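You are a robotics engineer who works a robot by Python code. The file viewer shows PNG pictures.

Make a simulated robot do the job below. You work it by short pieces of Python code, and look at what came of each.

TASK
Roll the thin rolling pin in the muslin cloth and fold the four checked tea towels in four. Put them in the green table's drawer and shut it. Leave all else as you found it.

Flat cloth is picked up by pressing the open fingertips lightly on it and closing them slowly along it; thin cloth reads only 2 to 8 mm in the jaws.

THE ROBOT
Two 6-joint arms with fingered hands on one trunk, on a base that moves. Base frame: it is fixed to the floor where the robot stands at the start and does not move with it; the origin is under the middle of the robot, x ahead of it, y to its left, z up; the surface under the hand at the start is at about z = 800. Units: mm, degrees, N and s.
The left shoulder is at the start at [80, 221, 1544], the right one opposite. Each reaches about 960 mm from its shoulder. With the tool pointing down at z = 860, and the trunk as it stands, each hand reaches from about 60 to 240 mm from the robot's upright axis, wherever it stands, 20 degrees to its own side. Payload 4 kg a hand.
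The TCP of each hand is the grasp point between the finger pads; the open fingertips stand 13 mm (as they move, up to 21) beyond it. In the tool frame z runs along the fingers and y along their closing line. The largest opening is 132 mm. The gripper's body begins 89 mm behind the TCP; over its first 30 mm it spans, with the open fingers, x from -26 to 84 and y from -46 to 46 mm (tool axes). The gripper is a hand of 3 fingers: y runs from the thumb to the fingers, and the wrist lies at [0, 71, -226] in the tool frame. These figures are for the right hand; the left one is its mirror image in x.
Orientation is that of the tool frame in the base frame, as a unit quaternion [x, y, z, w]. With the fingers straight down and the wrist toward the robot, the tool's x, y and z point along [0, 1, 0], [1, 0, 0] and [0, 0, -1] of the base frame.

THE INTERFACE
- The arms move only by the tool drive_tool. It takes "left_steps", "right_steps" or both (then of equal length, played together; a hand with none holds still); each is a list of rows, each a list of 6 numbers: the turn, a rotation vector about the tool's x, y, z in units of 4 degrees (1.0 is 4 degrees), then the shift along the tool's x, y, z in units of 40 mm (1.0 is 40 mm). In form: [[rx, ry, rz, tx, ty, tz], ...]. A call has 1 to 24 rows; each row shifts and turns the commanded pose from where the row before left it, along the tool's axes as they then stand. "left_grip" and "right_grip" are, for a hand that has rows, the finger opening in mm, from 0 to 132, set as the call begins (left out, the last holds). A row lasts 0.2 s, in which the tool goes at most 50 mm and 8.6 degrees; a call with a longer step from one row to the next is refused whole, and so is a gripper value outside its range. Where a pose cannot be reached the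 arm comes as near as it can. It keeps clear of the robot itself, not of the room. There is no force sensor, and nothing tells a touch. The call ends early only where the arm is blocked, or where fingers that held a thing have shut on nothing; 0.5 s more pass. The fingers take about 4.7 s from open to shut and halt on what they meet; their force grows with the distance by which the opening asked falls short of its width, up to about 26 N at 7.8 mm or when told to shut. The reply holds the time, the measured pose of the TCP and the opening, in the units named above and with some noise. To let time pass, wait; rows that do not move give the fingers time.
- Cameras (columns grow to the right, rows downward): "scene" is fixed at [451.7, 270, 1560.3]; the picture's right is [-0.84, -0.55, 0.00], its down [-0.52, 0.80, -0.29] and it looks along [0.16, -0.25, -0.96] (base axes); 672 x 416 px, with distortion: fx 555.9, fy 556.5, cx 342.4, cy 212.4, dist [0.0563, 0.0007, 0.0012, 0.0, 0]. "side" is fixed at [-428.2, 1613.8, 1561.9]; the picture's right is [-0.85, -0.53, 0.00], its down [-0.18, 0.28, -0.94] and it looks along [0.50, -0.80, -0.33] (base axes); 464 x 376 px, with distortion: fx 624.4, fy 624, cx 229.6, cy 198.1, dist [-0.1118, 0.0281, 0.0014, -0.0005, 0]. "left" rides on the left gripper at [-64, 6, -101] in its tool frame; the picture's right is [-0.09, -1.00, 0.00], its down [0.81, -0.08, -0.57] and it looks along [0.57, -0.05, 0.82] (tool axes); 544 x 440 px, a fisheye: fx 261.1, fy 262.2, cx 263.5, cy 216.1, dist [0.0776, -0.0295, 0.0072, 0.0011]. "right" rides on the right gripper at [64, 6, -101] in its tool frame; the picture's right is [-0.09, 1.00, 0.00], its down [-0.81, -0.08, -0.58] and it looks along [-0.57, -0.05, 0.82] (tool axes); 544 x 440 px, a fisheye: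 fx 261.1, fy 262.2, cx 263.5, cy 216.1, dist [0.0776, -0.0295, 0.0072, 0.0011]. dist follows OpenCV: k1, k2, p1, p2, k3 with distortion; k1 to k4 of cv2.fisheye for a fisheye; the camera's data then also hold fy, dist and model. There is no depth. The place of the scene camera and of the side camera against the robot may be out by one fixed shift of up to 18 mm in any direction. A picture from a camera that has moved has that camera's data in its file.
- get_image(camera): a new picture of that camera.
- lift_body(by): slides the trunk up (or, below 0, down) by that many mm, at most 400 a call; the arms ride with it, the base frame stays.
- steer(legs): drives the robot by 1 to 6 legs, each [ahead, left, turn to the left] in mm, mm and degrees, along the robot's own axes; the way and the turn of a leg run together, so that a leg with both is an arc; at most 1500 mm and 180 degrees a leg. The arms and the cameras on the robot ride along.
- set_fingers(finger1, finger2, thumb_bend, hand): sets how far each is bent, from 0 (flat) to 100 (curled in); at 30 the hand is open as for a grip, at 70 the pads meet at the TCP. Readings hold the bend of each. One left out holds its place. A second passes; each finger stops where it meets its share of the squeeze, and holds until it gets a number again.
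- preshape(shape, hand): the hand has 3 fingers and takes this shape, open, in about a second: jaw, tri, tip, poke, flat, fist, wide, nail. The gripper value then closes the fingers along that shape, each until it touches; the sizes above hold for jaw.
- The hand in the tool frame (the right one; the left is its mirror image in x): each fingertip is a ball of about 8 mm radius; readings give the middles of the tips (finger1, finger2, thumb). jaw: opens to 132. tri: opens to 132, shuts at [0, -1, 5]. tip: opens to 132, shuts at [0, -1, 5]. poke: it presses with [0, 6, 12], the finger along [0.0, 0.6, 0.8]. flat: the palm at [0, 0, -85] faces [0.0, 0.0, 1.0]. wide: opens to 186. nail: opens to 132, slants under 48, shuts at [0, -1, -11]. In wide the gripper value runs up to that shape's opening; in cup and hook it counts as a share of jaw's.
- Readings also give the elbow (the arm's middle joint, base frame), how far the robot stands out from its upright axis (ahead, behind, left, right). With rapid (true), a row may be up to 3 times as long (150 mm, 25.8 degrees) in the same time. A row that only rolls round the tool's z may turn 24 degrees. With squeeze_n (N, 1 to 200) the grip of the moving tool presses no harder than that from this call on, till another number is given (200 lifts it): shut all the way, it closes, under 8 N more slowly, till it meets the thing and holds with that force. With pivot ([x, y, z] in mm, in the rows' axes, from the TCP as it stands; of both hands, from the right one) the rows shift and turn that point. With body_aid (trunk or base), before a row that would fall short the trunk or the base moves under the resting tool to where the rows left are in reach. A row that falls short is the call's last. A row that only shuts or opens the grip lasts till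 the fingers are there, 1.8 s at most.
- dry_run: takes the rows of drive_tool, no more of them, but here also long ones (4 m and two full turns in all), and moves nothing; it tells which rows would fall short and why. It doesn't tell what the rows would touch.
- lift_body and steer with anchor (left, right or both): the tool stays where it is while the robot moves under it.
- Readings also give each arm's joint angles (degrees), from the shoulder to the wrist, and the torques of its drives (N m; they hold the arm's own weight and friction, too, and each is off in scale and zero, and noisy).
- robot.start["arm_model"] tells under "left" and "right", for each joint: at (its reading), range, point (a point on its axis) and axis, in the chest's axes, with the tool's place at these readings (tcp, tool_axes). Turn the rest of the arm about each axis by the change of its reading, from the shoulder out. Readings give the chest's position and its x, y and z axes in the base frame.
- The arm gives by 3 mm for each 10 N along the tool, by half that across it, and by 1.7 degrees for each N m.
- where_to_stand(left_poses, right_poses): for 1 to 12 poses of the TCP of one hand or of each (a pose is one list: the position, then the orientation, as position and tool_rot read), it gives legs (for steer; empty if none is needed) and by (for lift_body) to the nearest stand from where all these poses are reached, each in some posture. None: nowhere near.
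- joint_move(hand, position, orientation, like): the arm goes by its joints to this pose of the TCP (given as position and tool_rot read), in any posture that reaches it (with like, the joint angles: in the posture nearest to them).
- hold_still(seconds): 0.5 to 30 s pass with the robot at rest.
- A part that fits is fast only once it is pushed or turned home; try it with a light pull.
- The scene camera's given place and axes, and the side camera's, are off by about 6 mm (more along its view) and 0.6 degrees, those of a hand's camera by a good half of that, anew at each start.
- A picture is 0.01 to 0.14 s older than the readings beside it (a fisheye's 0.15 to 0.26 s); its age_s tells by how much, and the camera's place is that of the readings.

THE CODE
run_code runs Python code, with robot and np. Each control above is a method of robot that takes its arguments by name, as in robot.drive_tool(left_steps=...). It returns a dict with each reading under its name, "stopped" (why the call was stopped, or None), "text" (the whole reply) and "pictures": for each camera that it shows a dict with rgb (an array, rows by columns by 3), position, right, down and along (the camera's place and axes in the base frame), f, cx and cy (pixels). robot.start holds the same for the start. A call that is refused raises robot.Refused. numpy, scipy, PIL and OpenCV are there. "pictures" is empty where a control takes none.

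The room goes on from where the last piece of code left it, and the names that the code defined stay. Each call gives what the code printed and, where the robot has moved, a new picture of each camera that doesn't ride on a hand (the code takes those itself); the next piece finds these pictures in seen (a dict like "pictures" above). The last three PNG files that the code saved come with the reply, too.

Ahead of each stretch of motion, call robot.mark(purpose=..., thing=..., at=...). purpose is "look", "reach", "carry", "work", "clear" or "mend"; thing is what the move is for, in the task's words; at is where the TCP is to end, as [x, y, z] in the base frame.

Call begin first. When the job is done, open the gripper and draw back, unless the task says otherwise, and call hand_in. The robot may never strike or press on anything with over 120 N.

Request:
begin()

```text
The code runs in /workdir/runs/start0.
time_s: 0.0
left_position: [584.2, 92.4, 912.1]
left_tool_rot: [0.707, 0.707, -0.001, -0.001]
left_width: 131.9
left_shape: jaw
left_bend: [30.0, 30.0, 30.0]
left_fingertips: [[-12.1, 73.7, 4.6], [12.2, 73.8, 5.3], [-0.5, -75.2, 3.5]]
left_joint angles: [-12.7, 40.7, 0.0, 30.9, 8.6, -110.6, 12.8]
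left_joint torques: [-0.67, 18.44, -0.04, 4.28, 0.02, -0.57, -0.04]
left_elbow: [347.0, 161.0, 1284.0]
right_position: [561.6, -80.2, 913.4]
right_tool_rot: [0.707, 0.707, 0.0, 0.0]
right_width: 131.9
right_shape: jaw
right_bend: [30.0, 30.0, 30.0]
right_fingertips: [[12.6, 74.4, 4.9], [-11.1, 73.6, 5.0], [0.0, -74.5, 4.4]]
right_joint angles: [-14.4, 34.0, 0.0, 43.1, 10.2, -115.8, 15.6]
right_joint torques: [1.15, 19.5, -0.5, 5.61, -0.24, -0.32, 0.11]
right_elbow: [314.0, -161.0, 1254.0]
trunk travel left (down, up): [-796.0, 44.0]
robot x, y, heading: [-1.0, 5.2, -0.0]
stands out: [720.0, 290.0, 310.0, 310.0]
chest position: [5.3, 0.0, 1543.7]
chest axes: [[1.0, 0.0, -0.0034], [0.0, 1.0, 0.0], [0.0034, 0.0, 1.0]]
at 0 s; pictures: scene, side
```

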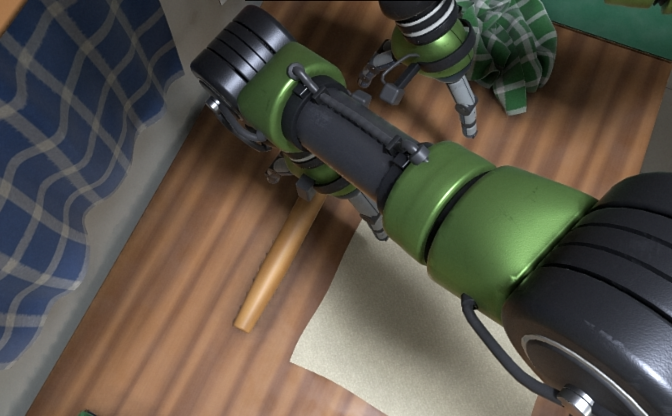

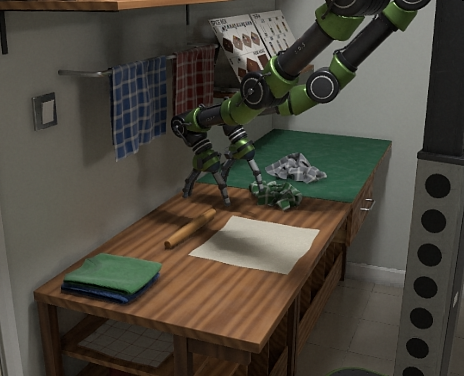

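```python
from PIL import Image
import cv2, json
print(robot.start.keys())
print(robot.start['arm_model'])
P={}
for c in ['scene','side','left','right']:
    r=robot.get_image(camera=c)
    print(c, list(r.keys()))
    p=r['pictures'][c]; P[c]=p
    print({k:v for k,v in p.items() if k!='rgb'})
def save(p,name,s=2):
    im=Image.fromarray(p['rgb'] if isinstance(p,dict) else p)
    im=im.resize((int(im.width*s),int(im.height*s)),Image.LANCZOS); im.save(name)
save(P['side'],'side.png',3);save(P['left'],'left.png');save(P['right'],'right.png')
```

```text
dict_keys(['stopped', 'text', 'time_s', 'left_position', 'left_tool_rot', 'left_width', 'left_shape', 'left_bend', 'left_fingertips', 'left_joint angles', 'left_joint torques', 'left_elbow', 'right_position', 'right_tool_rot', 'right_width', 'right_shape', 'right_bend', 'right_fingertips', 'right_joint angles', 'right_joint torques', 'right_elbow', 'trunk travel left (down, up)', 'robot x, y, heading', 'stands out', 'chest position', 'chest axes', 'pictures', 'arm_model'])
{'left': {'at': [-12.66, 40.67, 0.0, 30.9, 8.65, -110.56, 12.83], 'range': [[-107.0, 107.0], [-66.0, 124.0], [0.0, 0.0], [2.0, 147.0], [-164.0, 164.0], [-115.0, 115.0], [-172.0, 172.0]], 'point': [[74.4, 220.8, 104.0], [74.7, 220.8, 0.4], [146.5, 204.7, -84.7], [342.1, 160.9, -258.4], [432.0, 140.8, -328.7], [647.5, 92.4, -401.5], [602.8, 92.4, -455.3]], 'axis': [[-0.0034, 0.0, 1.0], [-0.2192, -0.9757, -0.0008], [0.0, 0.0, 0.0], [-0.2192, -0.9757, -0.0008], [-0.9267, 0.208, 0.313], [-0.1709, -0.975, 0.142], [0.6389, 0.0001, 0.7693]], 'slides': [False, False, False, False, False, False, False], 'tcp': [577.9, 92.4, -627.4], 'tool_axes': [[0.0001, 1.0, -0.0002], [1.0, -0.0001, 0.0051], [0.0051, -0.0002, -1.0]]}, 'right': {'at': [-14.38, 34.03, 0.0, 43.12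, 10.16, -115.75, 15.57], 'range': [[-107.0, 107.0], [-66.0, 124.0], [0.0, 0.0], [2.0, 147.0], [-164.0, 164.0], [-115.0, 115.0], [-172.0, 172.0]], 'point': [[74.4, -220.9, 104.0], [74.7, -220.9, 0.4], [136.0, -205.2, -92.6], [309.5, -160.9, -288.3], [404.9, -136.5, -349.3], [624.7, -80.2, -400.3], [580.0, -80.2, -454.2]], 'axis': [[0.0034, 0.0, -1.0], [0.2483, -0.9687, 0.0008], [0.0, 0.0, 0.0], [0.2483, -0.9687, 0.0008], [0.9452, 0.2421, -0.2191], [0.2071, -0.9632, -0.1713], [-0.6381, -0.0003, -0.77]], 'slides': [False, False, False, False, False, False, False], 'tcp': [555.4, -80.2, -626.3], 'tool_axes': [[-0.0004, 1.0, 0.0], [1.0, 0.0004, 0.0061], [0.0061, 0.0, -1.0]]}}
scene ['stopped', 'text', 'taken', 'pictures']
{'position': array([ 451.7,  270. , 1560.3]), 'right': array([-0.8377, -0.5462,  0.    ]), 'down': array([-0.5221,  0.8007, -0.2939]), 'along': array([ 0.1605, -0.2462, -0.9558]), 'f': 555.9, 'cx': 342.4, 'cy': 212.4, 'fy': 556.5, 'dist': array([0.0563, 0.0007, 0.0012, 0.    , 0.    ]), 'model': 'radial', 'age_s': 0.13}
side ['stopped', 'text', 'taken', 'pictures']
{'position': array([-428.2, 1613.8, 1561.9]), 'right': array([-0.848, -0.53 ,  0.   ]), 'down': array([-0.1761,  0.2817, -0.9432]), 'along': array([ 0.4999, -0.7998, -0.3322]), 'f': 624.4, 'cx': 229.6, 'cy': 198.1, 'fy': 624.0, 'dist': array([-0.1118,  0.0281,  0.0014, -0.0005,  0.    ]), 'model': 'radial', 'age_s': 0.126}
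left ['stopped', 'text', 'taken', 'pictures']
{'position': array([ 589.9,   28.1, 1012.1]), 'right': array([-0.9957, -0.0929,  0.0012]), 'down': array([-0.0753,  0.8147,  0.5751]), 'along': array([-0.0544,  0.5725, -0.8181]), 'f': 261.1, 'cx': 263.5, 'cy': 216.1, 'fy': 262.2, 'dist': array([ 0.0776, -0.0295,  0.0072,  0.0011]), 'model': 'fisheye', 'age_s': 0.201}
right ['stopped', 'text', 'taken', 'pictures']
{'position': array([ 567.8,  -16.5, 1014.6]), 'right': array([ 9.957e-01, -9.210e-02, -3.000e-04]), 'down': array([-0.0752, -0.8146,  0.5752]), 'along': array([-0.0532, -0.5728, -0.818 ]), 'f': 261.1, 'cx': 263.5, 'cy': 216.1, 'fy': 262.2, 'dist': array([ 0.0776, -0.0295,  0.0072,  0.0011]), 'model': 'fisheye', 'age_s': 0.2}
at 0 s; pictures: side.png, left.png, right.png
```

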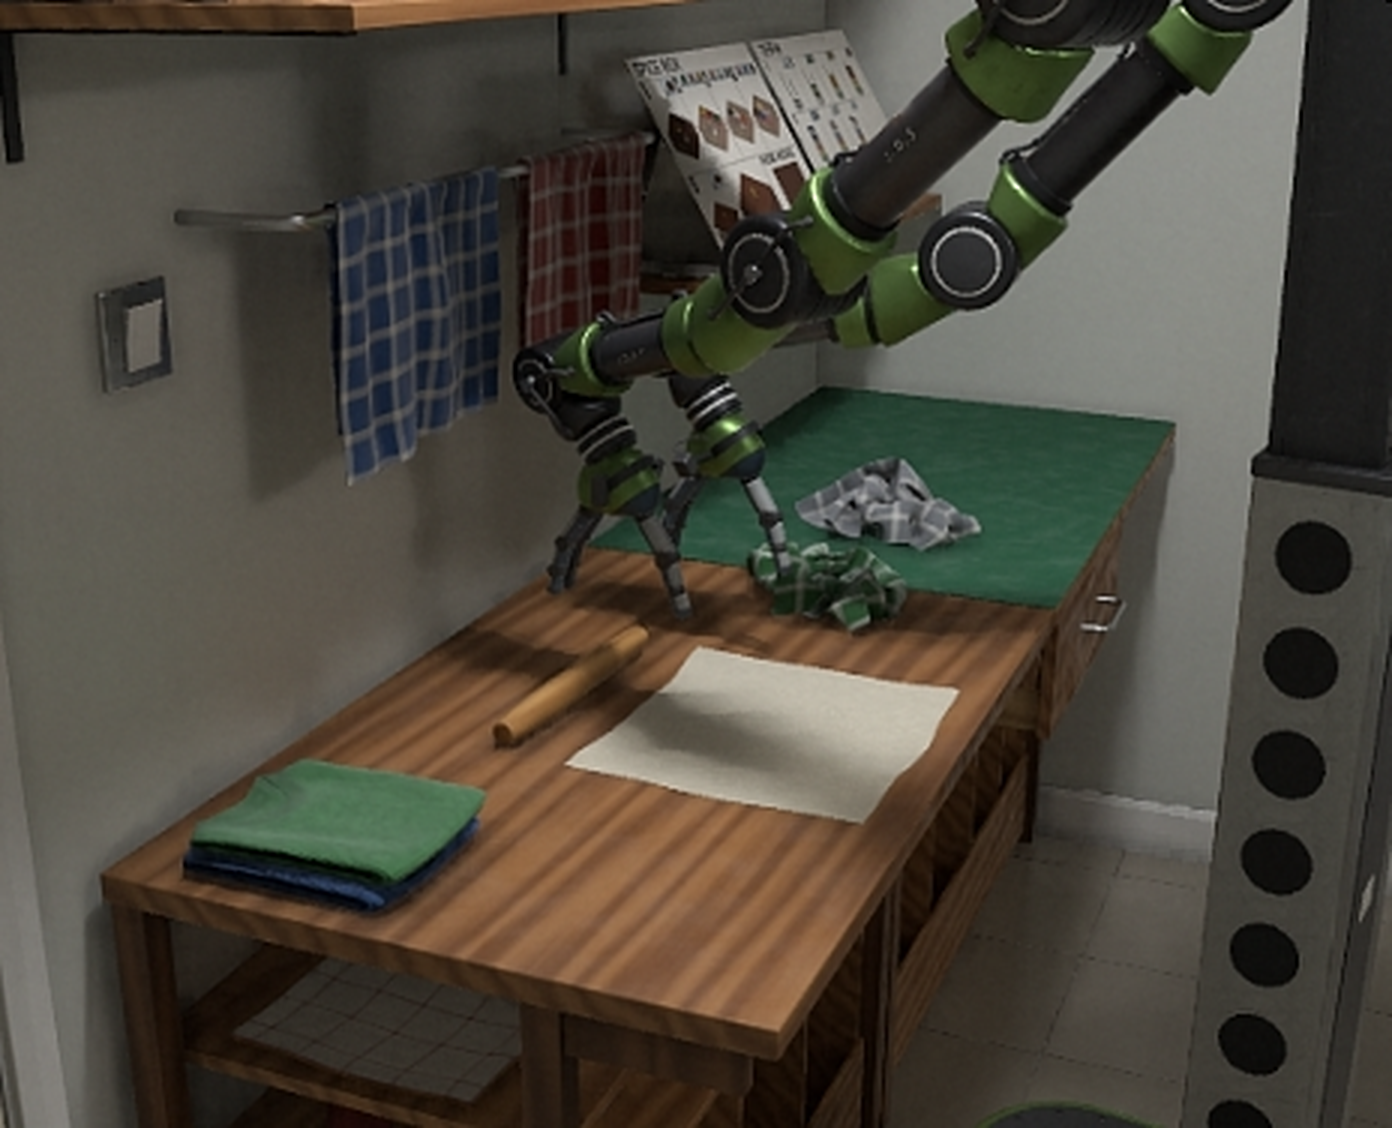

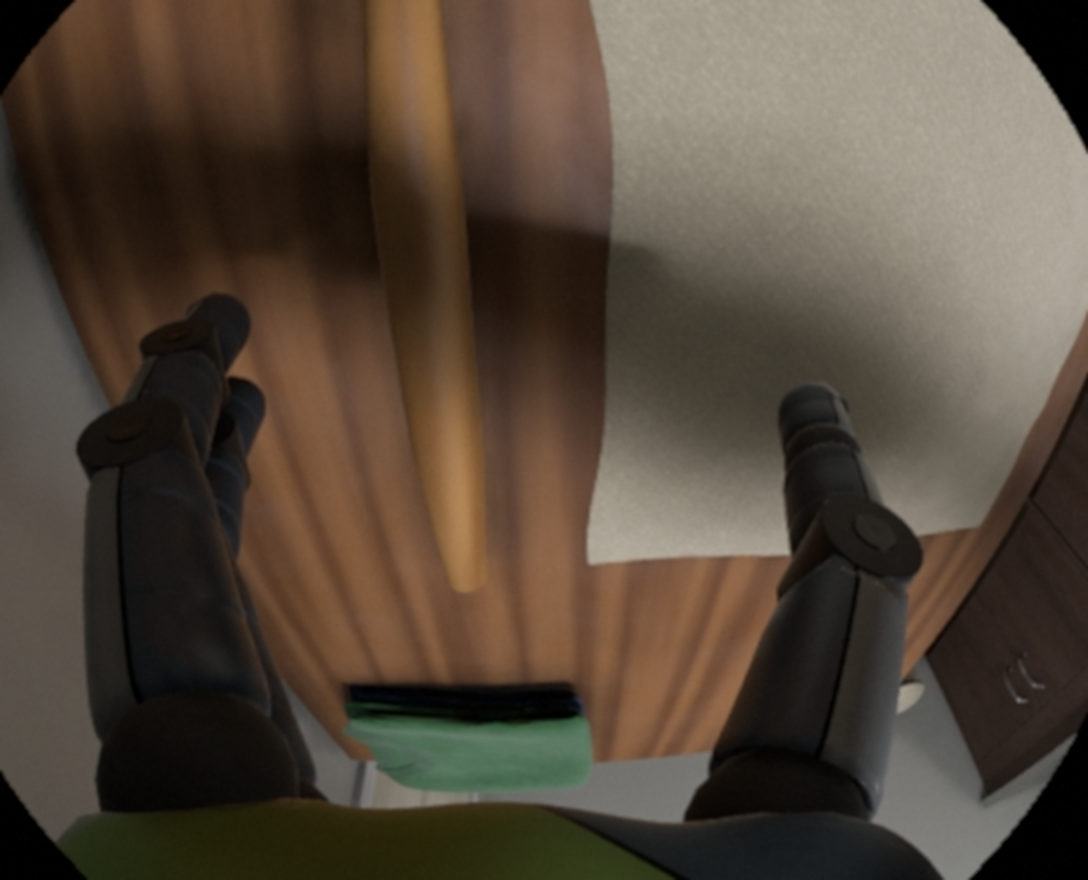

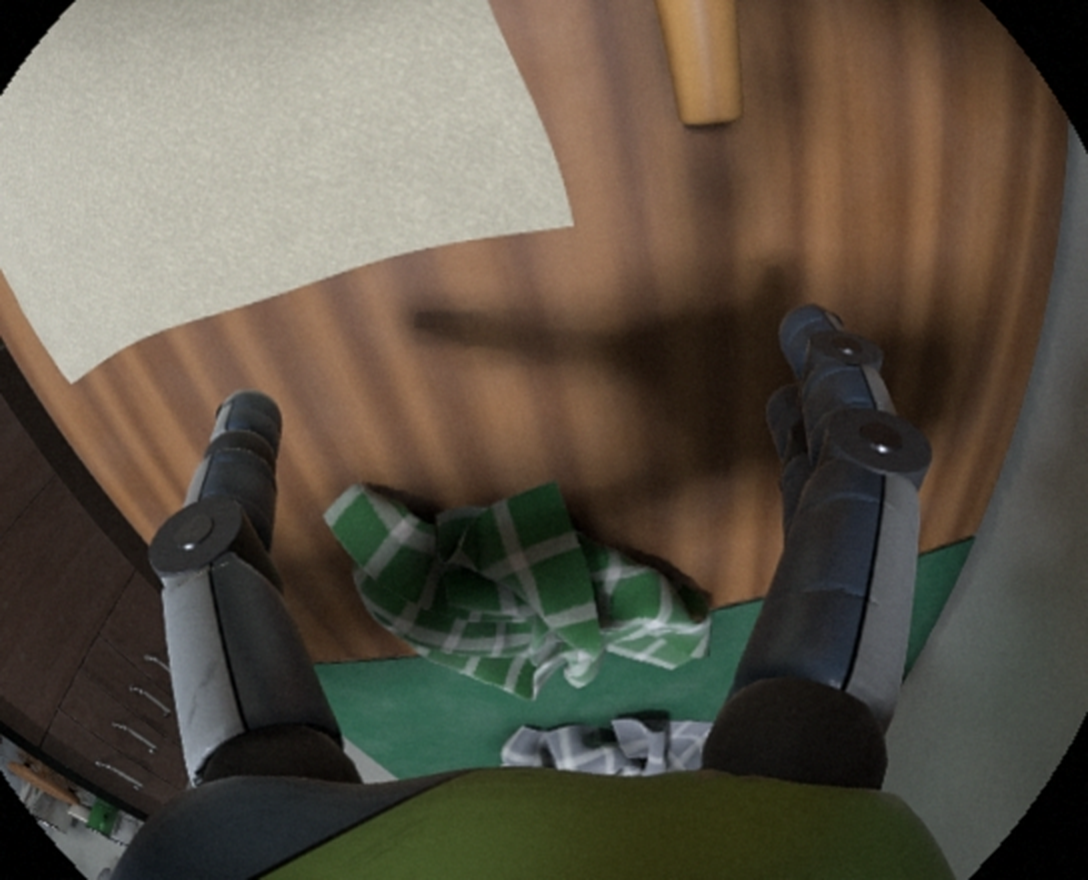

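```python
import time
from scipy.spatial.transform import Rotation as R
def Kof(p): return np.array([[p['f'],0,p['cx']],[0,p['fy'],p['cy']],[0,0,1.]])
def Rof(p): return np.array([p['right'],p['down'],p['along']],float)
def ray(p,uv):
    uv=np.array(uv,float).reshape(-1,1,2)
    if p['model']=='fisheye':
        # manual inversion
        x=(uv[:,0,0]-p['cx'])/p['f']; y=(uv[:,0,1]-p['cy'])/p['fy']; td=np.hypot(x,y); k=p['dist']
        t=td.copy()
        for i in range(20):
            f=t*(1+k[0]*t**2+k[1]*t**4+k[2]*t**6+k[3]*t**8)-td
            t-=f/(1+3*k[0]*t**2+5*k[1]*t**4+7*k[2]*t**6+9*k[3]*t**8)
        s=np.sin(t)/np.maximum(td,1e-9)
        d=np.c_[x*s,y*s,np.cos(t)]
    else:
        n=cv2.undistortPoints(uv,Kof(p),np.array(p['dist'],float)).reshape(-1,2)
        d=np.c_[n,np.ones(len(n))]
    d=d@Rof(p)
    return d/np.linalg.norm(d,axis=1,keepdims=True)
def onz(p,uv,z=800):
    d=ray(p,uv); o=np.array(p['position'],float)
    return o+d*((z-o[2])/d[:,2:3])
def onx(p,uv,x):
    d=ray(p,uv); o=np.array(p['position'],float)
    return o+d*((x-o[0])/d[:,0:1])
def proj(p,X):
    X=np.array(X,float).reshape(-1,3); c=(X-np.array(p['position']))@Rof(p).T
    k=p['dist']
    if p['model']=='fisheye':
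        r=np.hypot(c[:,0],c[:,1]); t=np.arctan2(r,c[:,2])
        td=t*(1+k[0]*t**2+k[1]*t**4+k[2]*t**6+k[3]*t**8); s=td/np.maximum(r,1e-9)
        return np.c_[p['cx']+p['f']*c[:,0]*s,p['cy']+p['fy']*c[:,1]*s]
    x=c[:,0]/c[:,2]; y=c[:,1]/c[:,2]; r2=x*x+y*y
    q=1+k[0]*r2+k[1]*r2*r2+k[4]*r2**3
    xd=x*q+2*k[2]*x*y+k[3]*(r2+2*x*x); yd=y*q+k[2]*(r2+2*y*y)+2*k[3]*x*y
    o=np.c_[p['cx']+p['f']*xd,p['cy']+p['fy']*yd]; o[c[:,2]<1]=-1e4
    return o
def tri(*obs):
    A=np.zeros((3,3));b=np.zeros(3);L=[]
    for p,uv in obs:
        d=ray(p,uv)[0];o=np.array(p['position'],float);M=np.eye(3)-np.outer(d,d);A+=M;b+=M@o;L.append((M,o))
    X=np.linalg.solve(A,b)
    return X.round(1),[round(float(np.linalg.norm(M@(X-o))),1) for M,o in L]
from PIL import ImageDraw
def ortho(p,xr,yr,z=800,s=1.5,name=None,grid=50):
    # picture: up = +x, left = +y
    xs=np.arange(xr[1],xr[0],-1/s); ys=np.arange(yr[1],yr[0],-1/s)
    Xg,Yg=np.meshgrid(xs,ys,indexing='ij')
    uv=proj(p,np.c_[Xg.ravel(),Yg.ravel(),np.full(Xg.size,z)]).reshape(*Xg.shape,2).astype(np.float32)
    im=cv2.remap(p['rgb'],uv[...,0],uv[...,1],cv2.INTER_CUBIC)
    if name:
        I=Image.fromarray(im);D=ImageDraw.Draw(I,'RGBA')
        for x in range(int(np.ceil(xr[0]/grid)*grid),int(xr[1])+1,grid):
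            v=(xr[1]-x)*s; D.line([(0,v),(I.width,v)],fill=(255,255,0,60)); D.text((2,v-10),str(x),fill=(255,255,0,255))
        for y in range(int(np.ceil(yr[0]/grid)*grid),int(yr[1])+1,grid):
            u=(yr[1]-y)*s; D.line([(u,0),(u,I.height)],fill=(255,255,0,60)); D.text((u+2,2),str(y),fill=(255,255,0,255))
        I.save(name)
    return im
np.set_printoptions(suppress=True,precision=1,linewidth=160)
ortho(P['scene'],(150,950),(-500,650),name='a.png',s=1.1)
ortho(P['side'],(100,950),(-1400,850),name='b.png',s=0.7,grid=100)
save(P['scene'],'c.png',2)
S=P['side']
print('wood corners',onz(S,np.array([[104,876],[779,1032],[1056,609],[585,546]])/3))
print('green',onz(S,np.array([[1175,423],[822,387]])/3))
print('muslin',onz(S,np.array([[567,764],[863,821],[958,689],[698,647]])/3))
print('muslin L',onz(P['left'],np.array([[589,564],[980,526]])/2),'R',onz(P['right'],np.array([[574,225],[72,382]])/2))
print(tri((S,np.array([567,764])/3),(P['left'],[589/2,564/2]),(P['scene'],[290,361])))
print(tri((S,np.array([698,647])/3),(P['right'],[574/2,225/2])))
print(tri((S,np.array([958,689])/3),(P['right'],[72/2,382/2])))
print('pin',tri((S,np.array([502,736])/3),(P['left'],[468/2,586/2]),(P['scene'],[243,326])),tri((S,np.array([641,634])/3),(P['right'],[712/2,118/2])))
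```

```text
wood corners [[ 758.7  670.   800. ]
 [ 145.9  569.5  800. ]
 [ 315.6 -409.8  800. ]
 [ 936.6 -310.9  800. ]]
green [[  486.2 -1386.1   800. ]
 [ 1109.1 -1296.2   800. ]]
muslin [[ 555.   264.7  800. ]
 [ 253.2  223.6  800. ]
 [ 311.2 -114.3  800. ]
 [ 614.1  -73.5  800. ]]
muslin L [[528.4 271.7 800. ]
 [224.8 231.3 800. ]] R [[ 582.3  -66.3  800. ]
 [ 290.  -106.2  800. ]]
(array([531.4, 280.2, 804.1]), [12.3, 9.3, 6.8])
(array([591. , -57.5, 810.8]), [11.3, 11.3])
(array([ 303.9, -100.8,  808.2]), [2.4, 2.4])
pin (array([605.9, 282.6, 819.4]), [12.1, 6.2, 6.2]) (array([642.1, -19.1, 824.1]), [11.5, 11.5])
at 0 s; pictures: a.png, b.png, c.png
```

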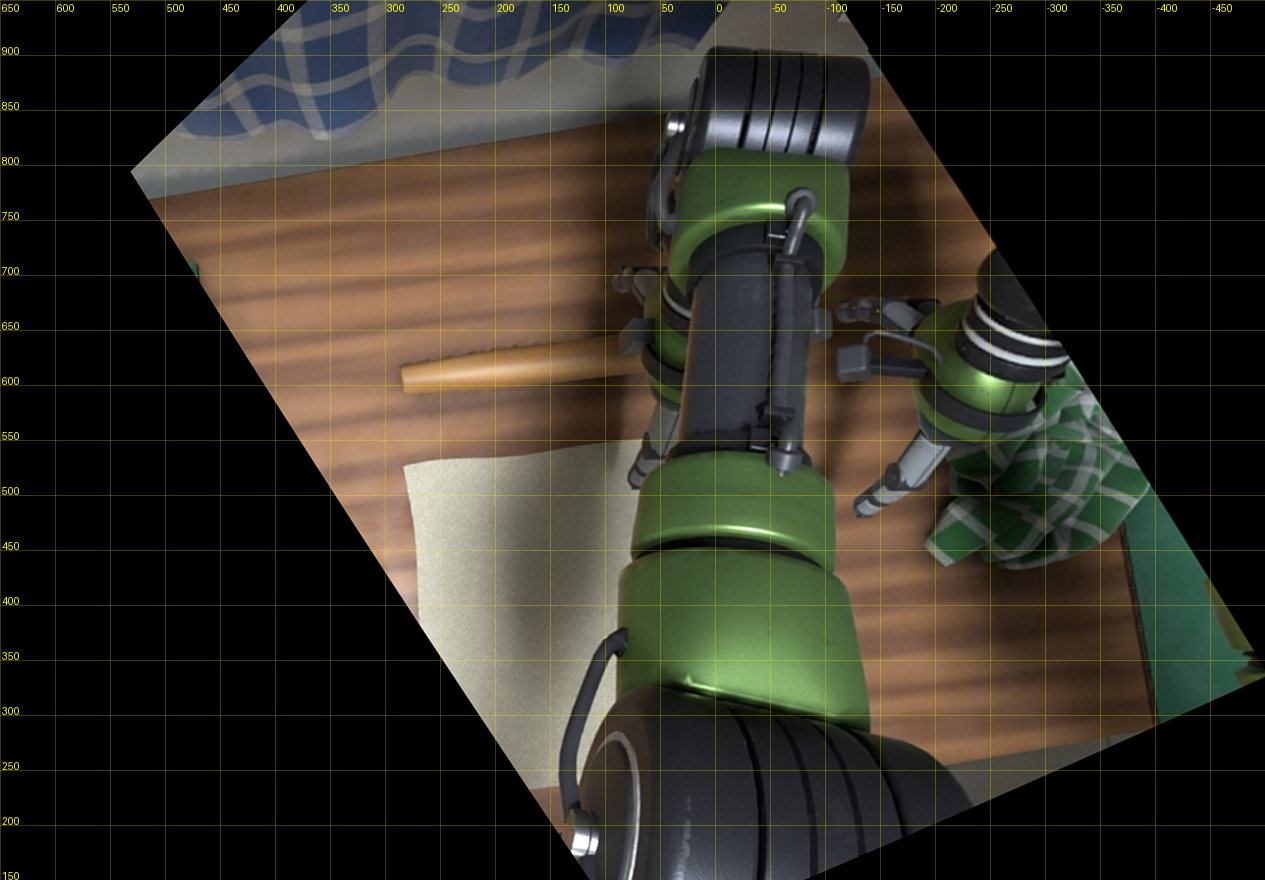

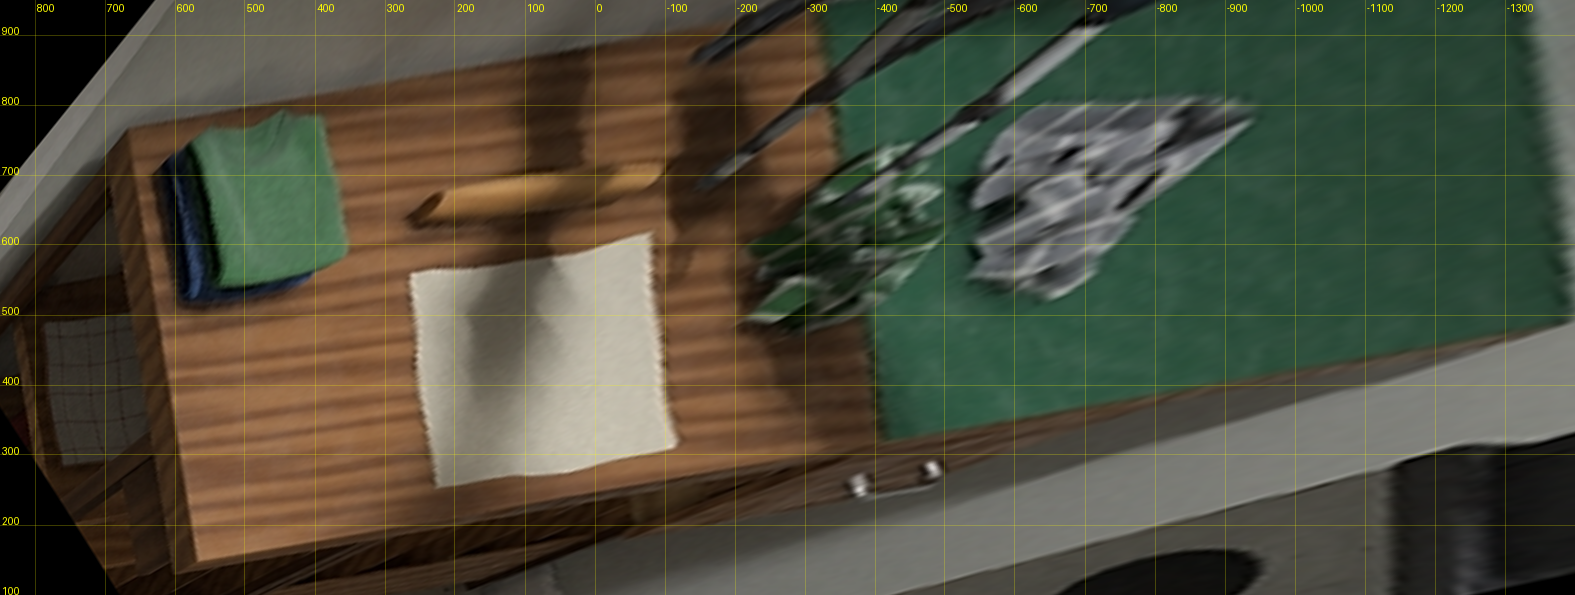

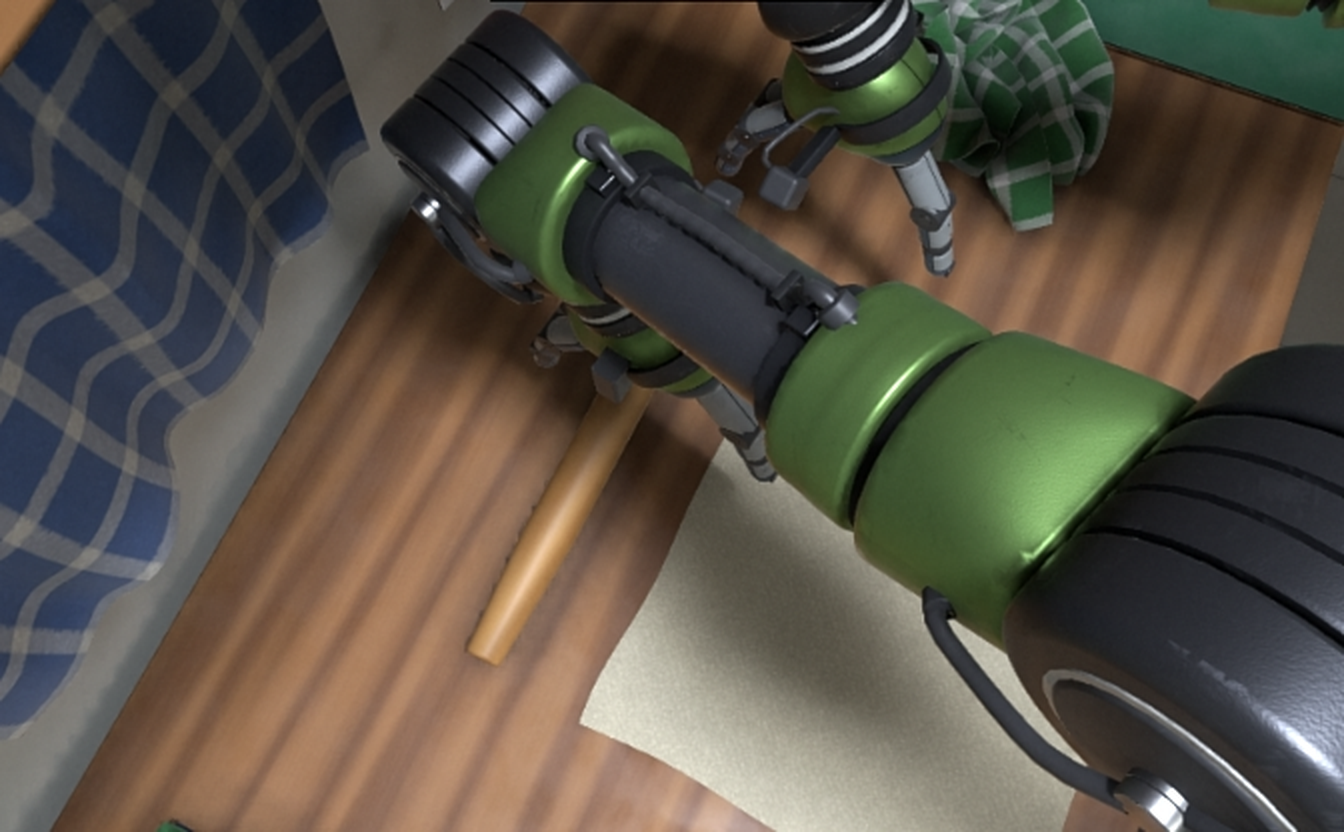

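```python
AM=robot.start['arm_model']
JI=[0,1,3,4,5,6]
def rotm(a,t):
    a=np.array(a,float);a/=np.linalg.norm(a);K=np.array([[0,-a[2],a[1]],[a[2],0,-a[0]],[-a[1],a[0],0]])
    return np.eye(3)+np.sin(t)*K+(1-np.cos(t))*K@K
def fk(h,q6,jac=False):
    m=AM[h];Rr=np.eye(3);t=np.zeros(3);pts=[];axs=[]
    for k,i in enumerate(JI):
        a=np.array(m['axis'][i]);p=np.array(m['point'][i])
        pts.append(Rr@p+t);axs.append(Rr@a)
        Ri=rotm(a,np.radians(q6[k]-m['at'][i]))
        t=Rr@(p-Ri@p)+t;Rr=Rr@Ri
    pos=Rr@np.array(m['tcp'])+t;Rt=Rr@np.array(m['tool_axes']).T
    if jac:
        J=np.array([np.r_[np.cross(a,pos-p),a*200] for a,p in zip(axs,pts)]).T
        return pos,Rt,J,pts
    return pos,Rt
LIM={h:np.array([AM[h]['range'][i] for i in JI]) for h in AM}
def rv(M):
    c=np.clip((np.trace(M)-1)/2,-1,1);t=np.arccos(c);w=np.array([M[2,1]-M[1,2],M[0,2]-M[2,0],M[1,0]-M[0,1]])
    if t<1e-6:return w/2
    if t>3.1:return R.from_matrix(M).as_rotvec()
    return w*t/(2*np.sin(t))
def ik(h,pos,Rt,q0,clip=True,n=60):
    q=np.array(q0,float)
    for it in range(n):
        p,Rr,J,_=fk(h,q,True);e=np.r_[pos-p,200*rv(Rt@Rr.T)]
        if np.linalg.norm(e)<0.3:break
        dq=np.degrees(J.T@np.linalg.solve(J@J.T+25*np.eye(6),e));m=np.abs(dq).max()
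        if m>20:dq*=20/m
        q=q+dq
        if clip:q=np.clip(q,LIM[h][:,0],LIM[h][:,1])
    return q,np.linalg.norm(e)
def Rdown(yaw,pitch=0,roll=0):
    # yaw: heading of tool y (thumb->fingers); pitch about tool x ; roll about tool y
    B=np.array([[0,1,0],[1,0,0],[0,0,-1.]]).T
    return R.from_euler('z',yaw,degrees=True).as_matrix()@B@R.from_euler('XY',[pitch,roll],degrees=True).as_matrix()
Q0={h:np.array([AM[h]['at'][i] for i in JI]) for h in AM}
def margin(h,q): return float(np.min(np.minimum(q-LIM[h][:,0],LIM[h][:,1]-q)))
def iks(h,pos,Rt):
    out=[]
    for j5,j6 in [(0,-60),(0,60),(80,-60),(-80,-60),(120,60),(-120,60)]:
        for j7 in (-110,0,110):
            q,e=ik(h,pos,Rt,[0,20,60,j5,j6,j7],n=40)
            if e<1 and not any(np.abs(q-o).max()<5 for o in out):out.append(q)
    return out
t0=time.time()
for cz in (1544,1400):
  for x in (300,500,700):
    print('chest',cz,'x',x)
    for yaw in (0,45,90,135,180,-135,-90,-45):
        s=iks('left',np.array([x,150,810-cz]),Rdown(yaw))
        print('   ',yaw,[q.round(0).tolist() for q in s])
print(time.time()-t0)
```

```text
chest 1544 x 300
    0 [[-14.0, -8.0, 82.0, 9.0, -113.0, 14.0]]
    45 [[-4.0, -12.0, 85.0, 30.0, -101.0, 48.0], [-4.0, -12.0, 85.0, -150.0, 101.0, -132.0]]
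    90 [[-0.0, -19.0, 91.0, 41.0, -76.0, 78.0], [-0.0, -19.0, 91.0, -139.0, 76.0, -102.0]]
    135 [[-7.0, -26.0, 96.0, 36.0, -42.0, 120.0], [-7.0, -26.0, 96.0, -144.0, 42.0, -60.0]]
    180 [[-25.0, -27.0, 96.0, -28.0, -35.0, -137.0], [-25.0, -27.0, 96.0, 152.0, 35.0, 43.0]]
    -135 [[-35.0, -21.0, 92.0, -42.0, -69.0, -85.0], [-35.0, -21.0, 92.0, 138.0, 69.0, 95.0]]
    -90 [[-32.0, -14.0, 87.0, -33.0, -96.0, -54.0], [-32.0, -14.0, 87.0, 147.0, 96.0, 126.0]]
    -45 [[-24.0, -9.0, 82.0, -14.0, -111.0, -22.0]]
chest 1544 x 500
    0 [[-8.0, 31.0, 28.0, 5.0, -99.0, 7.0]]
    45 [[-3.0, 23.0, 42.0, 28.0, -94.0, 42.0], [-3.0, 23.0, 42.0, -152.0, 94.0, -138.0]]
    90 [[-0.0, 12.0, 58.0, 42.0, -75.0, 77.0], [-0.0, 12.0, 58.0, -138.0, 75.0, -103.0]]
    135 [[-3.0, 3.0, 70.0, 36.0, -47.0, 119.0], [-3.0, 3.0, 70.0, -144.0, 47.0, -61.0]]
    180 [[-11.0, 1.0, 72.0, -13.0, -35.0, -161.0]]
    -135 [[-18.0, 6.0, 66.0, -42.0, -59.0, -99.0], [-18.0, 6.0, 66.0, 138.0, 59.0, 81.0]]
    -90 [[-18.0, 16.0, 52.0, -38.0, -85.0, -62.0], [-18.0, 16.0, 52.0, 142.0, 85.0, 118.0]]
    -45 [[-14.0, 27.0, 35.0, -19.0, -98.0, -27.0], [-14.0, 27.0, 35.0, 161.0, 98.0, 153.0]]
chest 1544 x 700
    0 []
    45 []
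    90 []
    135 []
    180 []
    -135 []
    -90 []
    -45 []
chest 1400 x 300
    0 []
    45 []
    90 [[-0.0, -24.0, 119.0, 40.0, -94.0, 93.0], [-0.0, -24.0, 119.0, -140.0, 94.0, -87.0]]
    135 [[-7.0, -32.0, 124.0, 27.0, -61.0, 135.0], [-7.0, -32.0, 124.0, -153.0, 61.0, -45.0]]
    180 [[-25.0, -33.0, 124.0, -19.0, -56.0, -149.0], [-25.0, -33.0, 124.0, 161.0, 56.0, 31.0]]
    -135 [[-35.0, -26.0, 121.0, -39.0, -87.0, -101.0], [-35.0, -26.0, 121.0, 141.0, 87.0, 79.0]]
    -90 []
    -45 []
chest 1400 x 500
    0 []
    45 []
    90 [[-0.0, 6.0, 90.0, 40.0, -95.0, 94.0], [-0.0, 6.0, 90.0, -140.0, 95.0, -86.0]]
    135 [[-3.0, -1.0, 99.0, 27.0, -69.0, 135.0], [-3.0, -1.0, 99.0, -153.0, 69.0, -45.0]]
    180 [[-11.0, -3.0, 101.0, -8.0, -59.0, -167.0]]
    -135 [[-18.0, 2.0, 96.0, -36.0, -79.0, -116.0], [-18.0, 2.0, 96.0, 144.0, 79.0, 64.0]]
    -90 [[-18.0, 10.0, 86.0, -39.0, -106.0, -79.0], [-18.0, 10.0, 86.0, 141.0, 106.0, 101.0]]
    -45 []
chest 1400 x 700
    0 []
    45 []
    90 []
    135 [[-2.0, 33.0, 50.0, 32.0, -57.0, 126.0], [-2.0, 33.0, 50.0, -148.0, 57.0, -54.0]]
    180 [[-7.0, 30.0, 57.0, -6.0, -47.0, -170.0]]
    -135 [[-12.0, 37.0, 45.0, -37.0, -63.0, -111.0], [-12.0, 37.0, 45.0, 143.0, 63.0, 69.0]]
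    -90 []
    -45 []
6.966294288635254
at 0 s; pictures: none, as the robot has not moved
```

```python
st=robot.start
def pose(r,h): return np.array(r[h+'_position'],float),R.from_quat(r[h+'_tool_rot']).as_matrix()
def tips(r,h):
    p,Rr=pose(r,h);return p+np.array(r[h+'_fingertips'])@Rr.T
def avg(c,n=6):
    ps=[robot.get_image(camera=c)['pictures'][c] for i in range(n)]
    p=dict(ps[-1]);p['rgb']=np.mean([q['rgb'] for q in ps],0).round().astype(np.uint8);return p
P={c:avg(c) for c in ['scene','side','left','right']}
P0=dict(P)
def crop(p,box,s,name,pts=None,gain=1.0):
    im=p['rgb'] if isinstance(p,dict) else p
    im=(255*(im/255.)**(1/gain)).astype(np.uint8)
    I=Image.fromarray(im).crop(box);I=I.resize((int(I.width*s),int(I.height*s)),Image.BICUBIC)
    if pts is not None:
        D=ImageDraw.Draw(I)
        for u,v in pts:
            a=(u+.5-box[0])*s;b=(v+.5-box[1])*s;D.ellipse([a-3,b-3,a+3,b+3],outline=(255,0,0))
    if name:I.save(name)
    return I
T=np.r_[tips(st,'left'),tips(st,'right')]
crop(P['scene'],(220,0,560,380),3,'a.png',proj(P['scene'],T),1.3)
crop(P['side'],(150,130,400,280),5,'b.png',proj(P['side'],T),1.3)
a=ortho(P['left'],(450,750),(-120,360),z=815,s=2,name='l.png');b=ortho(P['right'],(450,750),(-120,360),z=815,s=2,name='r.png')
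Image.fromarray(np.r_[np.array(Image.open('l.png')),np.array(Image.open('r.png'))]).save('c.png')
print(proj(P['scene'],T),proj(P['side'],T))
```

```text
[[287.8 158.9]
 [276.7 174.1]
 [383.  228. ]
 [365.1  79.7]
 [375.2  66.7]
 [468.6 128.4]] [[195.6 196.3]
 [191.2 198.6]
 [233.5 205.4]
 [226.2 184.8]
 [230.2 183. ]
 [267.  191.2]]
at 0 s; pictures: l.png, r.png, c.png
```

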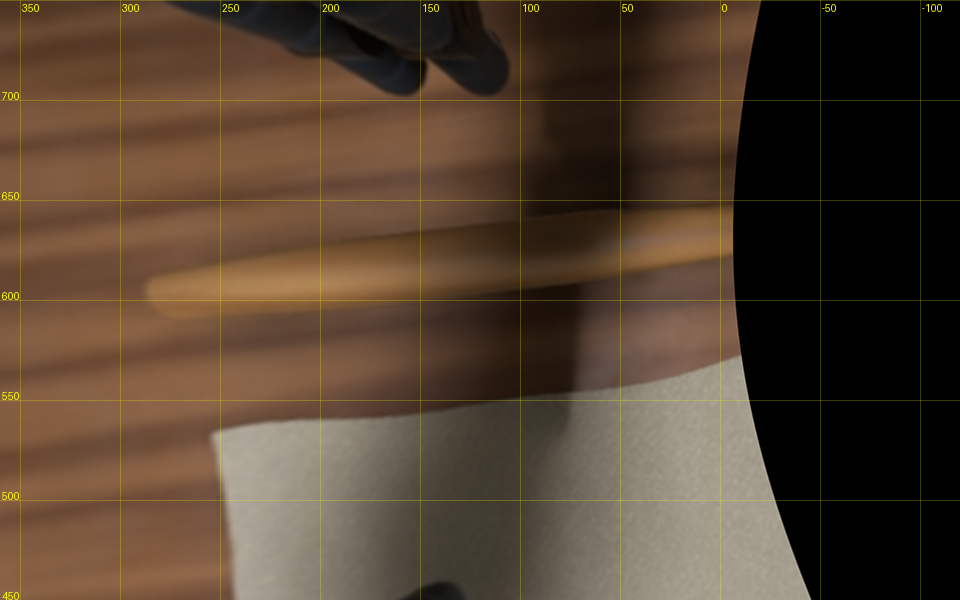

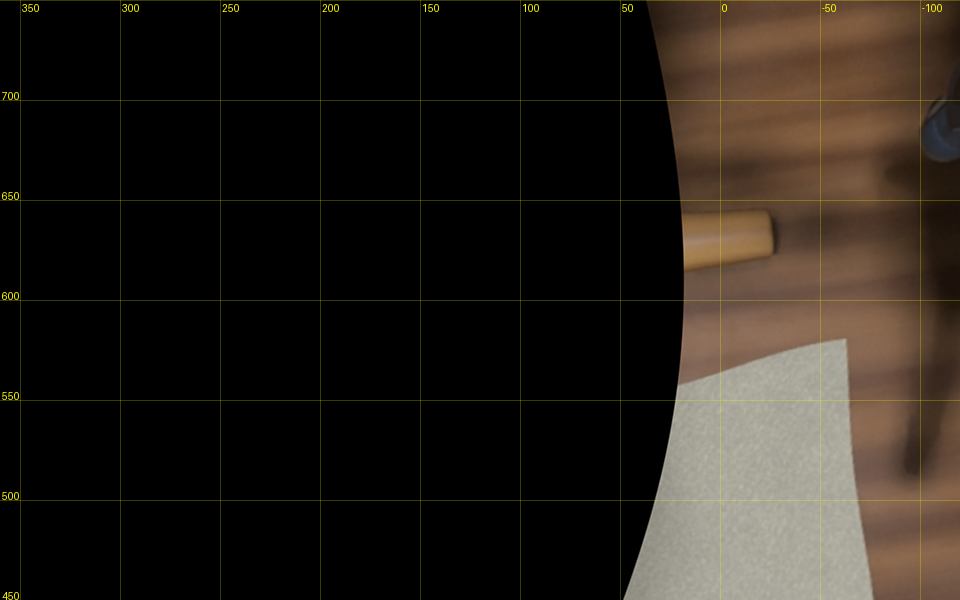

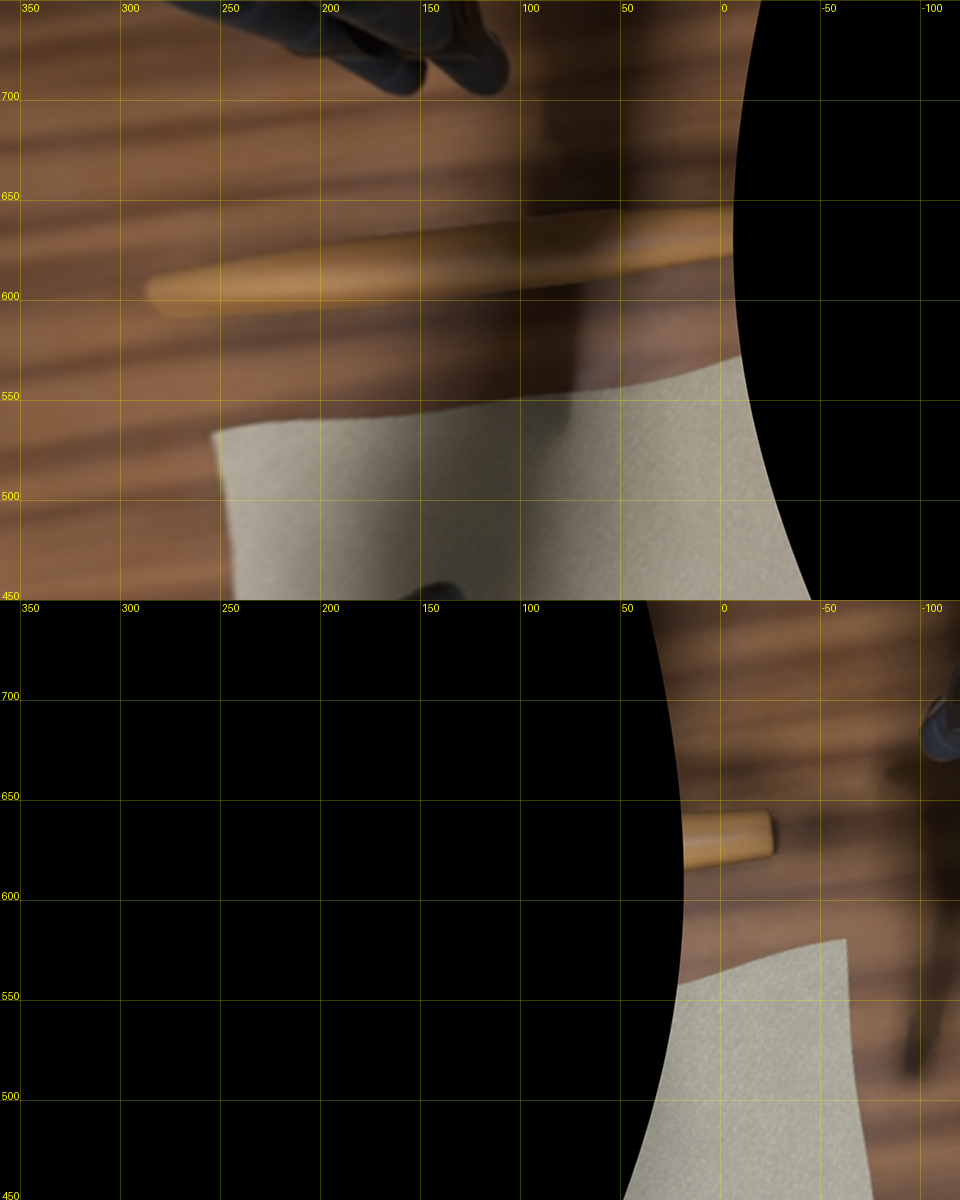

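View /workdir/runs/start0/a.png

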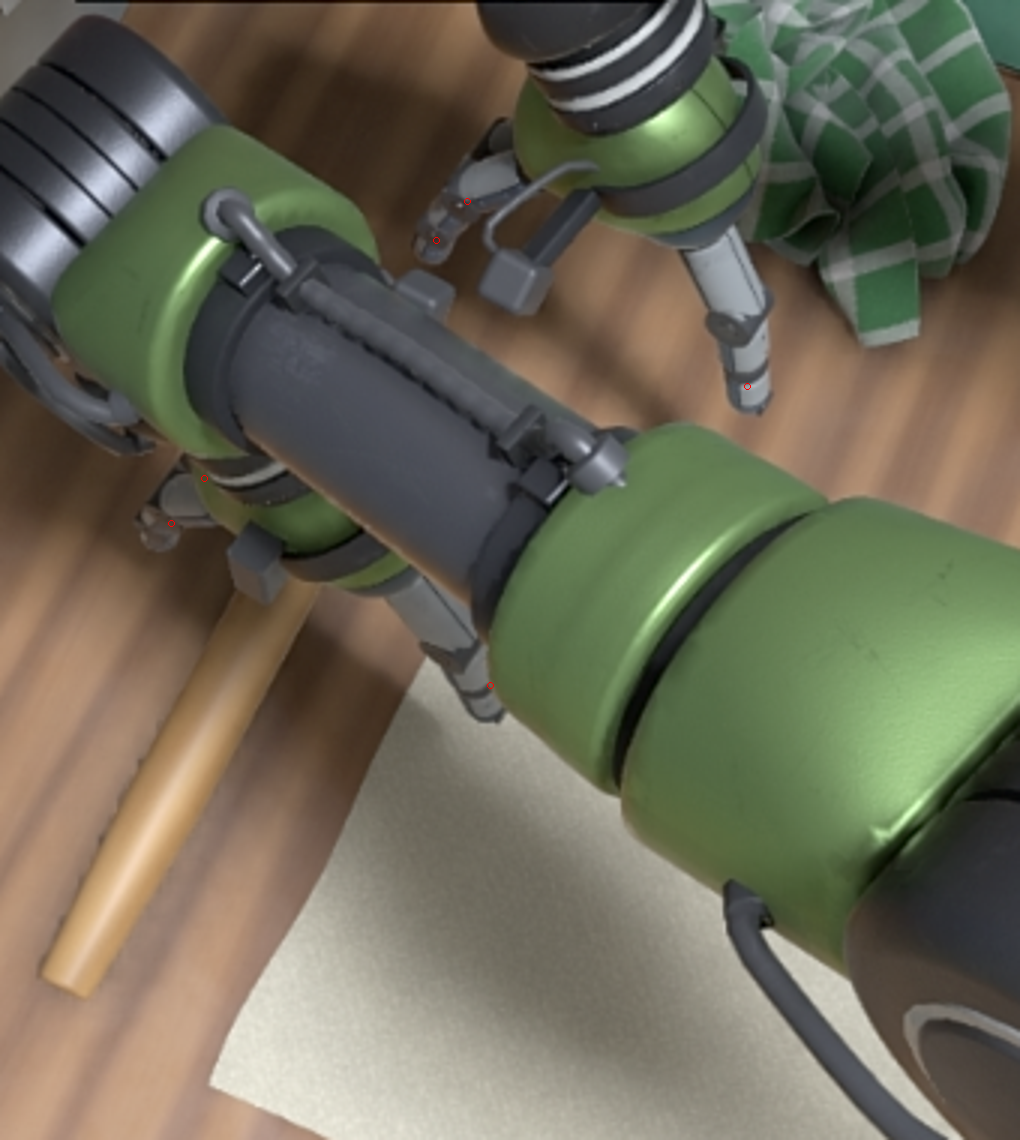

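View /workdir/runs/start0/b.png

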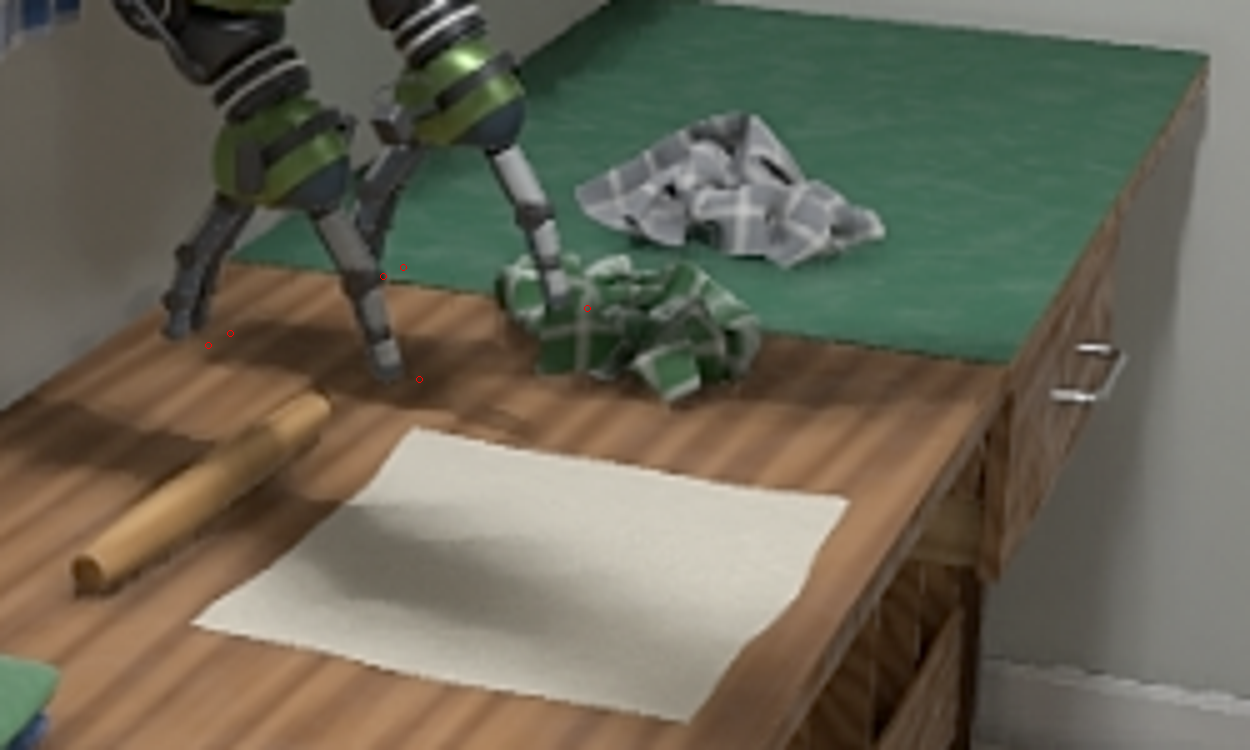

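```python
from scipy.optimize import least_squares
def apply(p,d):
    q=dict(p);M=R.from_rotvec(np.radians(d[3:6])).as_matrix()
    q['position']=np.array(p['position'],float)+d[:3]
    for k in('right','down','along'):q[k]=M@np.array(p[k],float)
    return q
CO={'scene':[(T[1],(272.8,177.2),1),(T[2],(381.8,234.5),1),(T[3],(363.5,82.2),1),(T[5],(469.5,132.2),1),((528.4,271.7,800),(289.8,360.8),2.5),((602,275,815),(241.2,327.8),3)],
'side':[(T[1],(184.9,195.1),.6),(T[2],(226.7,203.1),.6),(T[5],(260.5,188.9),.6),((528.4,271.7,800),(187.9,254.5),1),((224.8,231.3,800),(287.5,273.5),1.5),((290,-106.2,800),(319.3,229.3),1),((582.3,-66.3,800),(232.1,214.9),.7)]}
DEL={}
def refit(c):
    X=np.array([o[0] for o in CO[c]],float);U=np.array([o[1] for o in CO[c]]);W=np.array([o[2] for o in CO[c]])
    f=lambda d:np.r_[((proj(apply(P0[c],d),X)-U)/W[:,None]).ravel(),d[:3]/11,d[3:]/0.5]
    s=least_squares(f,np.zeros(6));DEL[c]=s.x;print(c,s.x.round(2).tolist(),(proj(apply(P0[c],s.x),X)-U).round(1).tolist())
refit('scene');refit('side')
def pic(c,n=3):
    p=avg(c,n)
    return apply(p,DEL[c]) if c in DEL else p
S=apply(P0['side'],DEL['side']);C=apply(P0['scene'],DEL['scene'])
w=onz(S,np.array([[104,876],[779,1032],[1056,609],[585,546],[1175,423],[822,387]])/3-.33);print(w)
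e=onz(C,np.array([[52,830],[380,258],[1283,345],[1343,130]])/2-.25);print(e)
print(np.degrees(np.arctan2(w[4,0]-w[1,0],w[1,1]-w[4,1])),np.degrees(np.arctan2(e[1,0]-e[0,0],e[0,1]-e[1,1])))
crop(S,(40,0,330,190),5,'a.png',gain=1.3)
crop(S,(300,120,464,376),5,'b.png',gain=1.8)
```

```text
scene [3.45, -8.85, -12.23, -0.13, 0.06, 0.17] [[0.4, 1.0], [-0.3, -0.8], [0.4, -0.1], [-0.3, -0.1], [-0.4, -0.9], [-1.1, 1.4]]
side [-5.37, -3.3, -2.54, -0.06, 0.45, -0.3] [[-0.4, 0.5], [0.1, -0.6], [0.0, -0.4], [0.1, -0.0], [0.9, 1.0], [-1.7, 0.1], [0.9, 0.4]]
[[  727.7   672.4   800. ]
 [  125.9   569.9   800. ]
 [  289.9  -403.6   800. ]
 [  898.7  -296.4   800. ]
 [  454.8 -1374.2   800. ]
 [ 1064.5 -1269.8   800. ]]
[[ 764.6  500.6  800. ]
 [ 838.4   82.7  800. ]
 [ 258.9 -216.   800. ]
 [ 295.5 -398.   800. ]]
9.601429588804029 10.026980966445745
at 0 s; pictures: a.png, b.png
```

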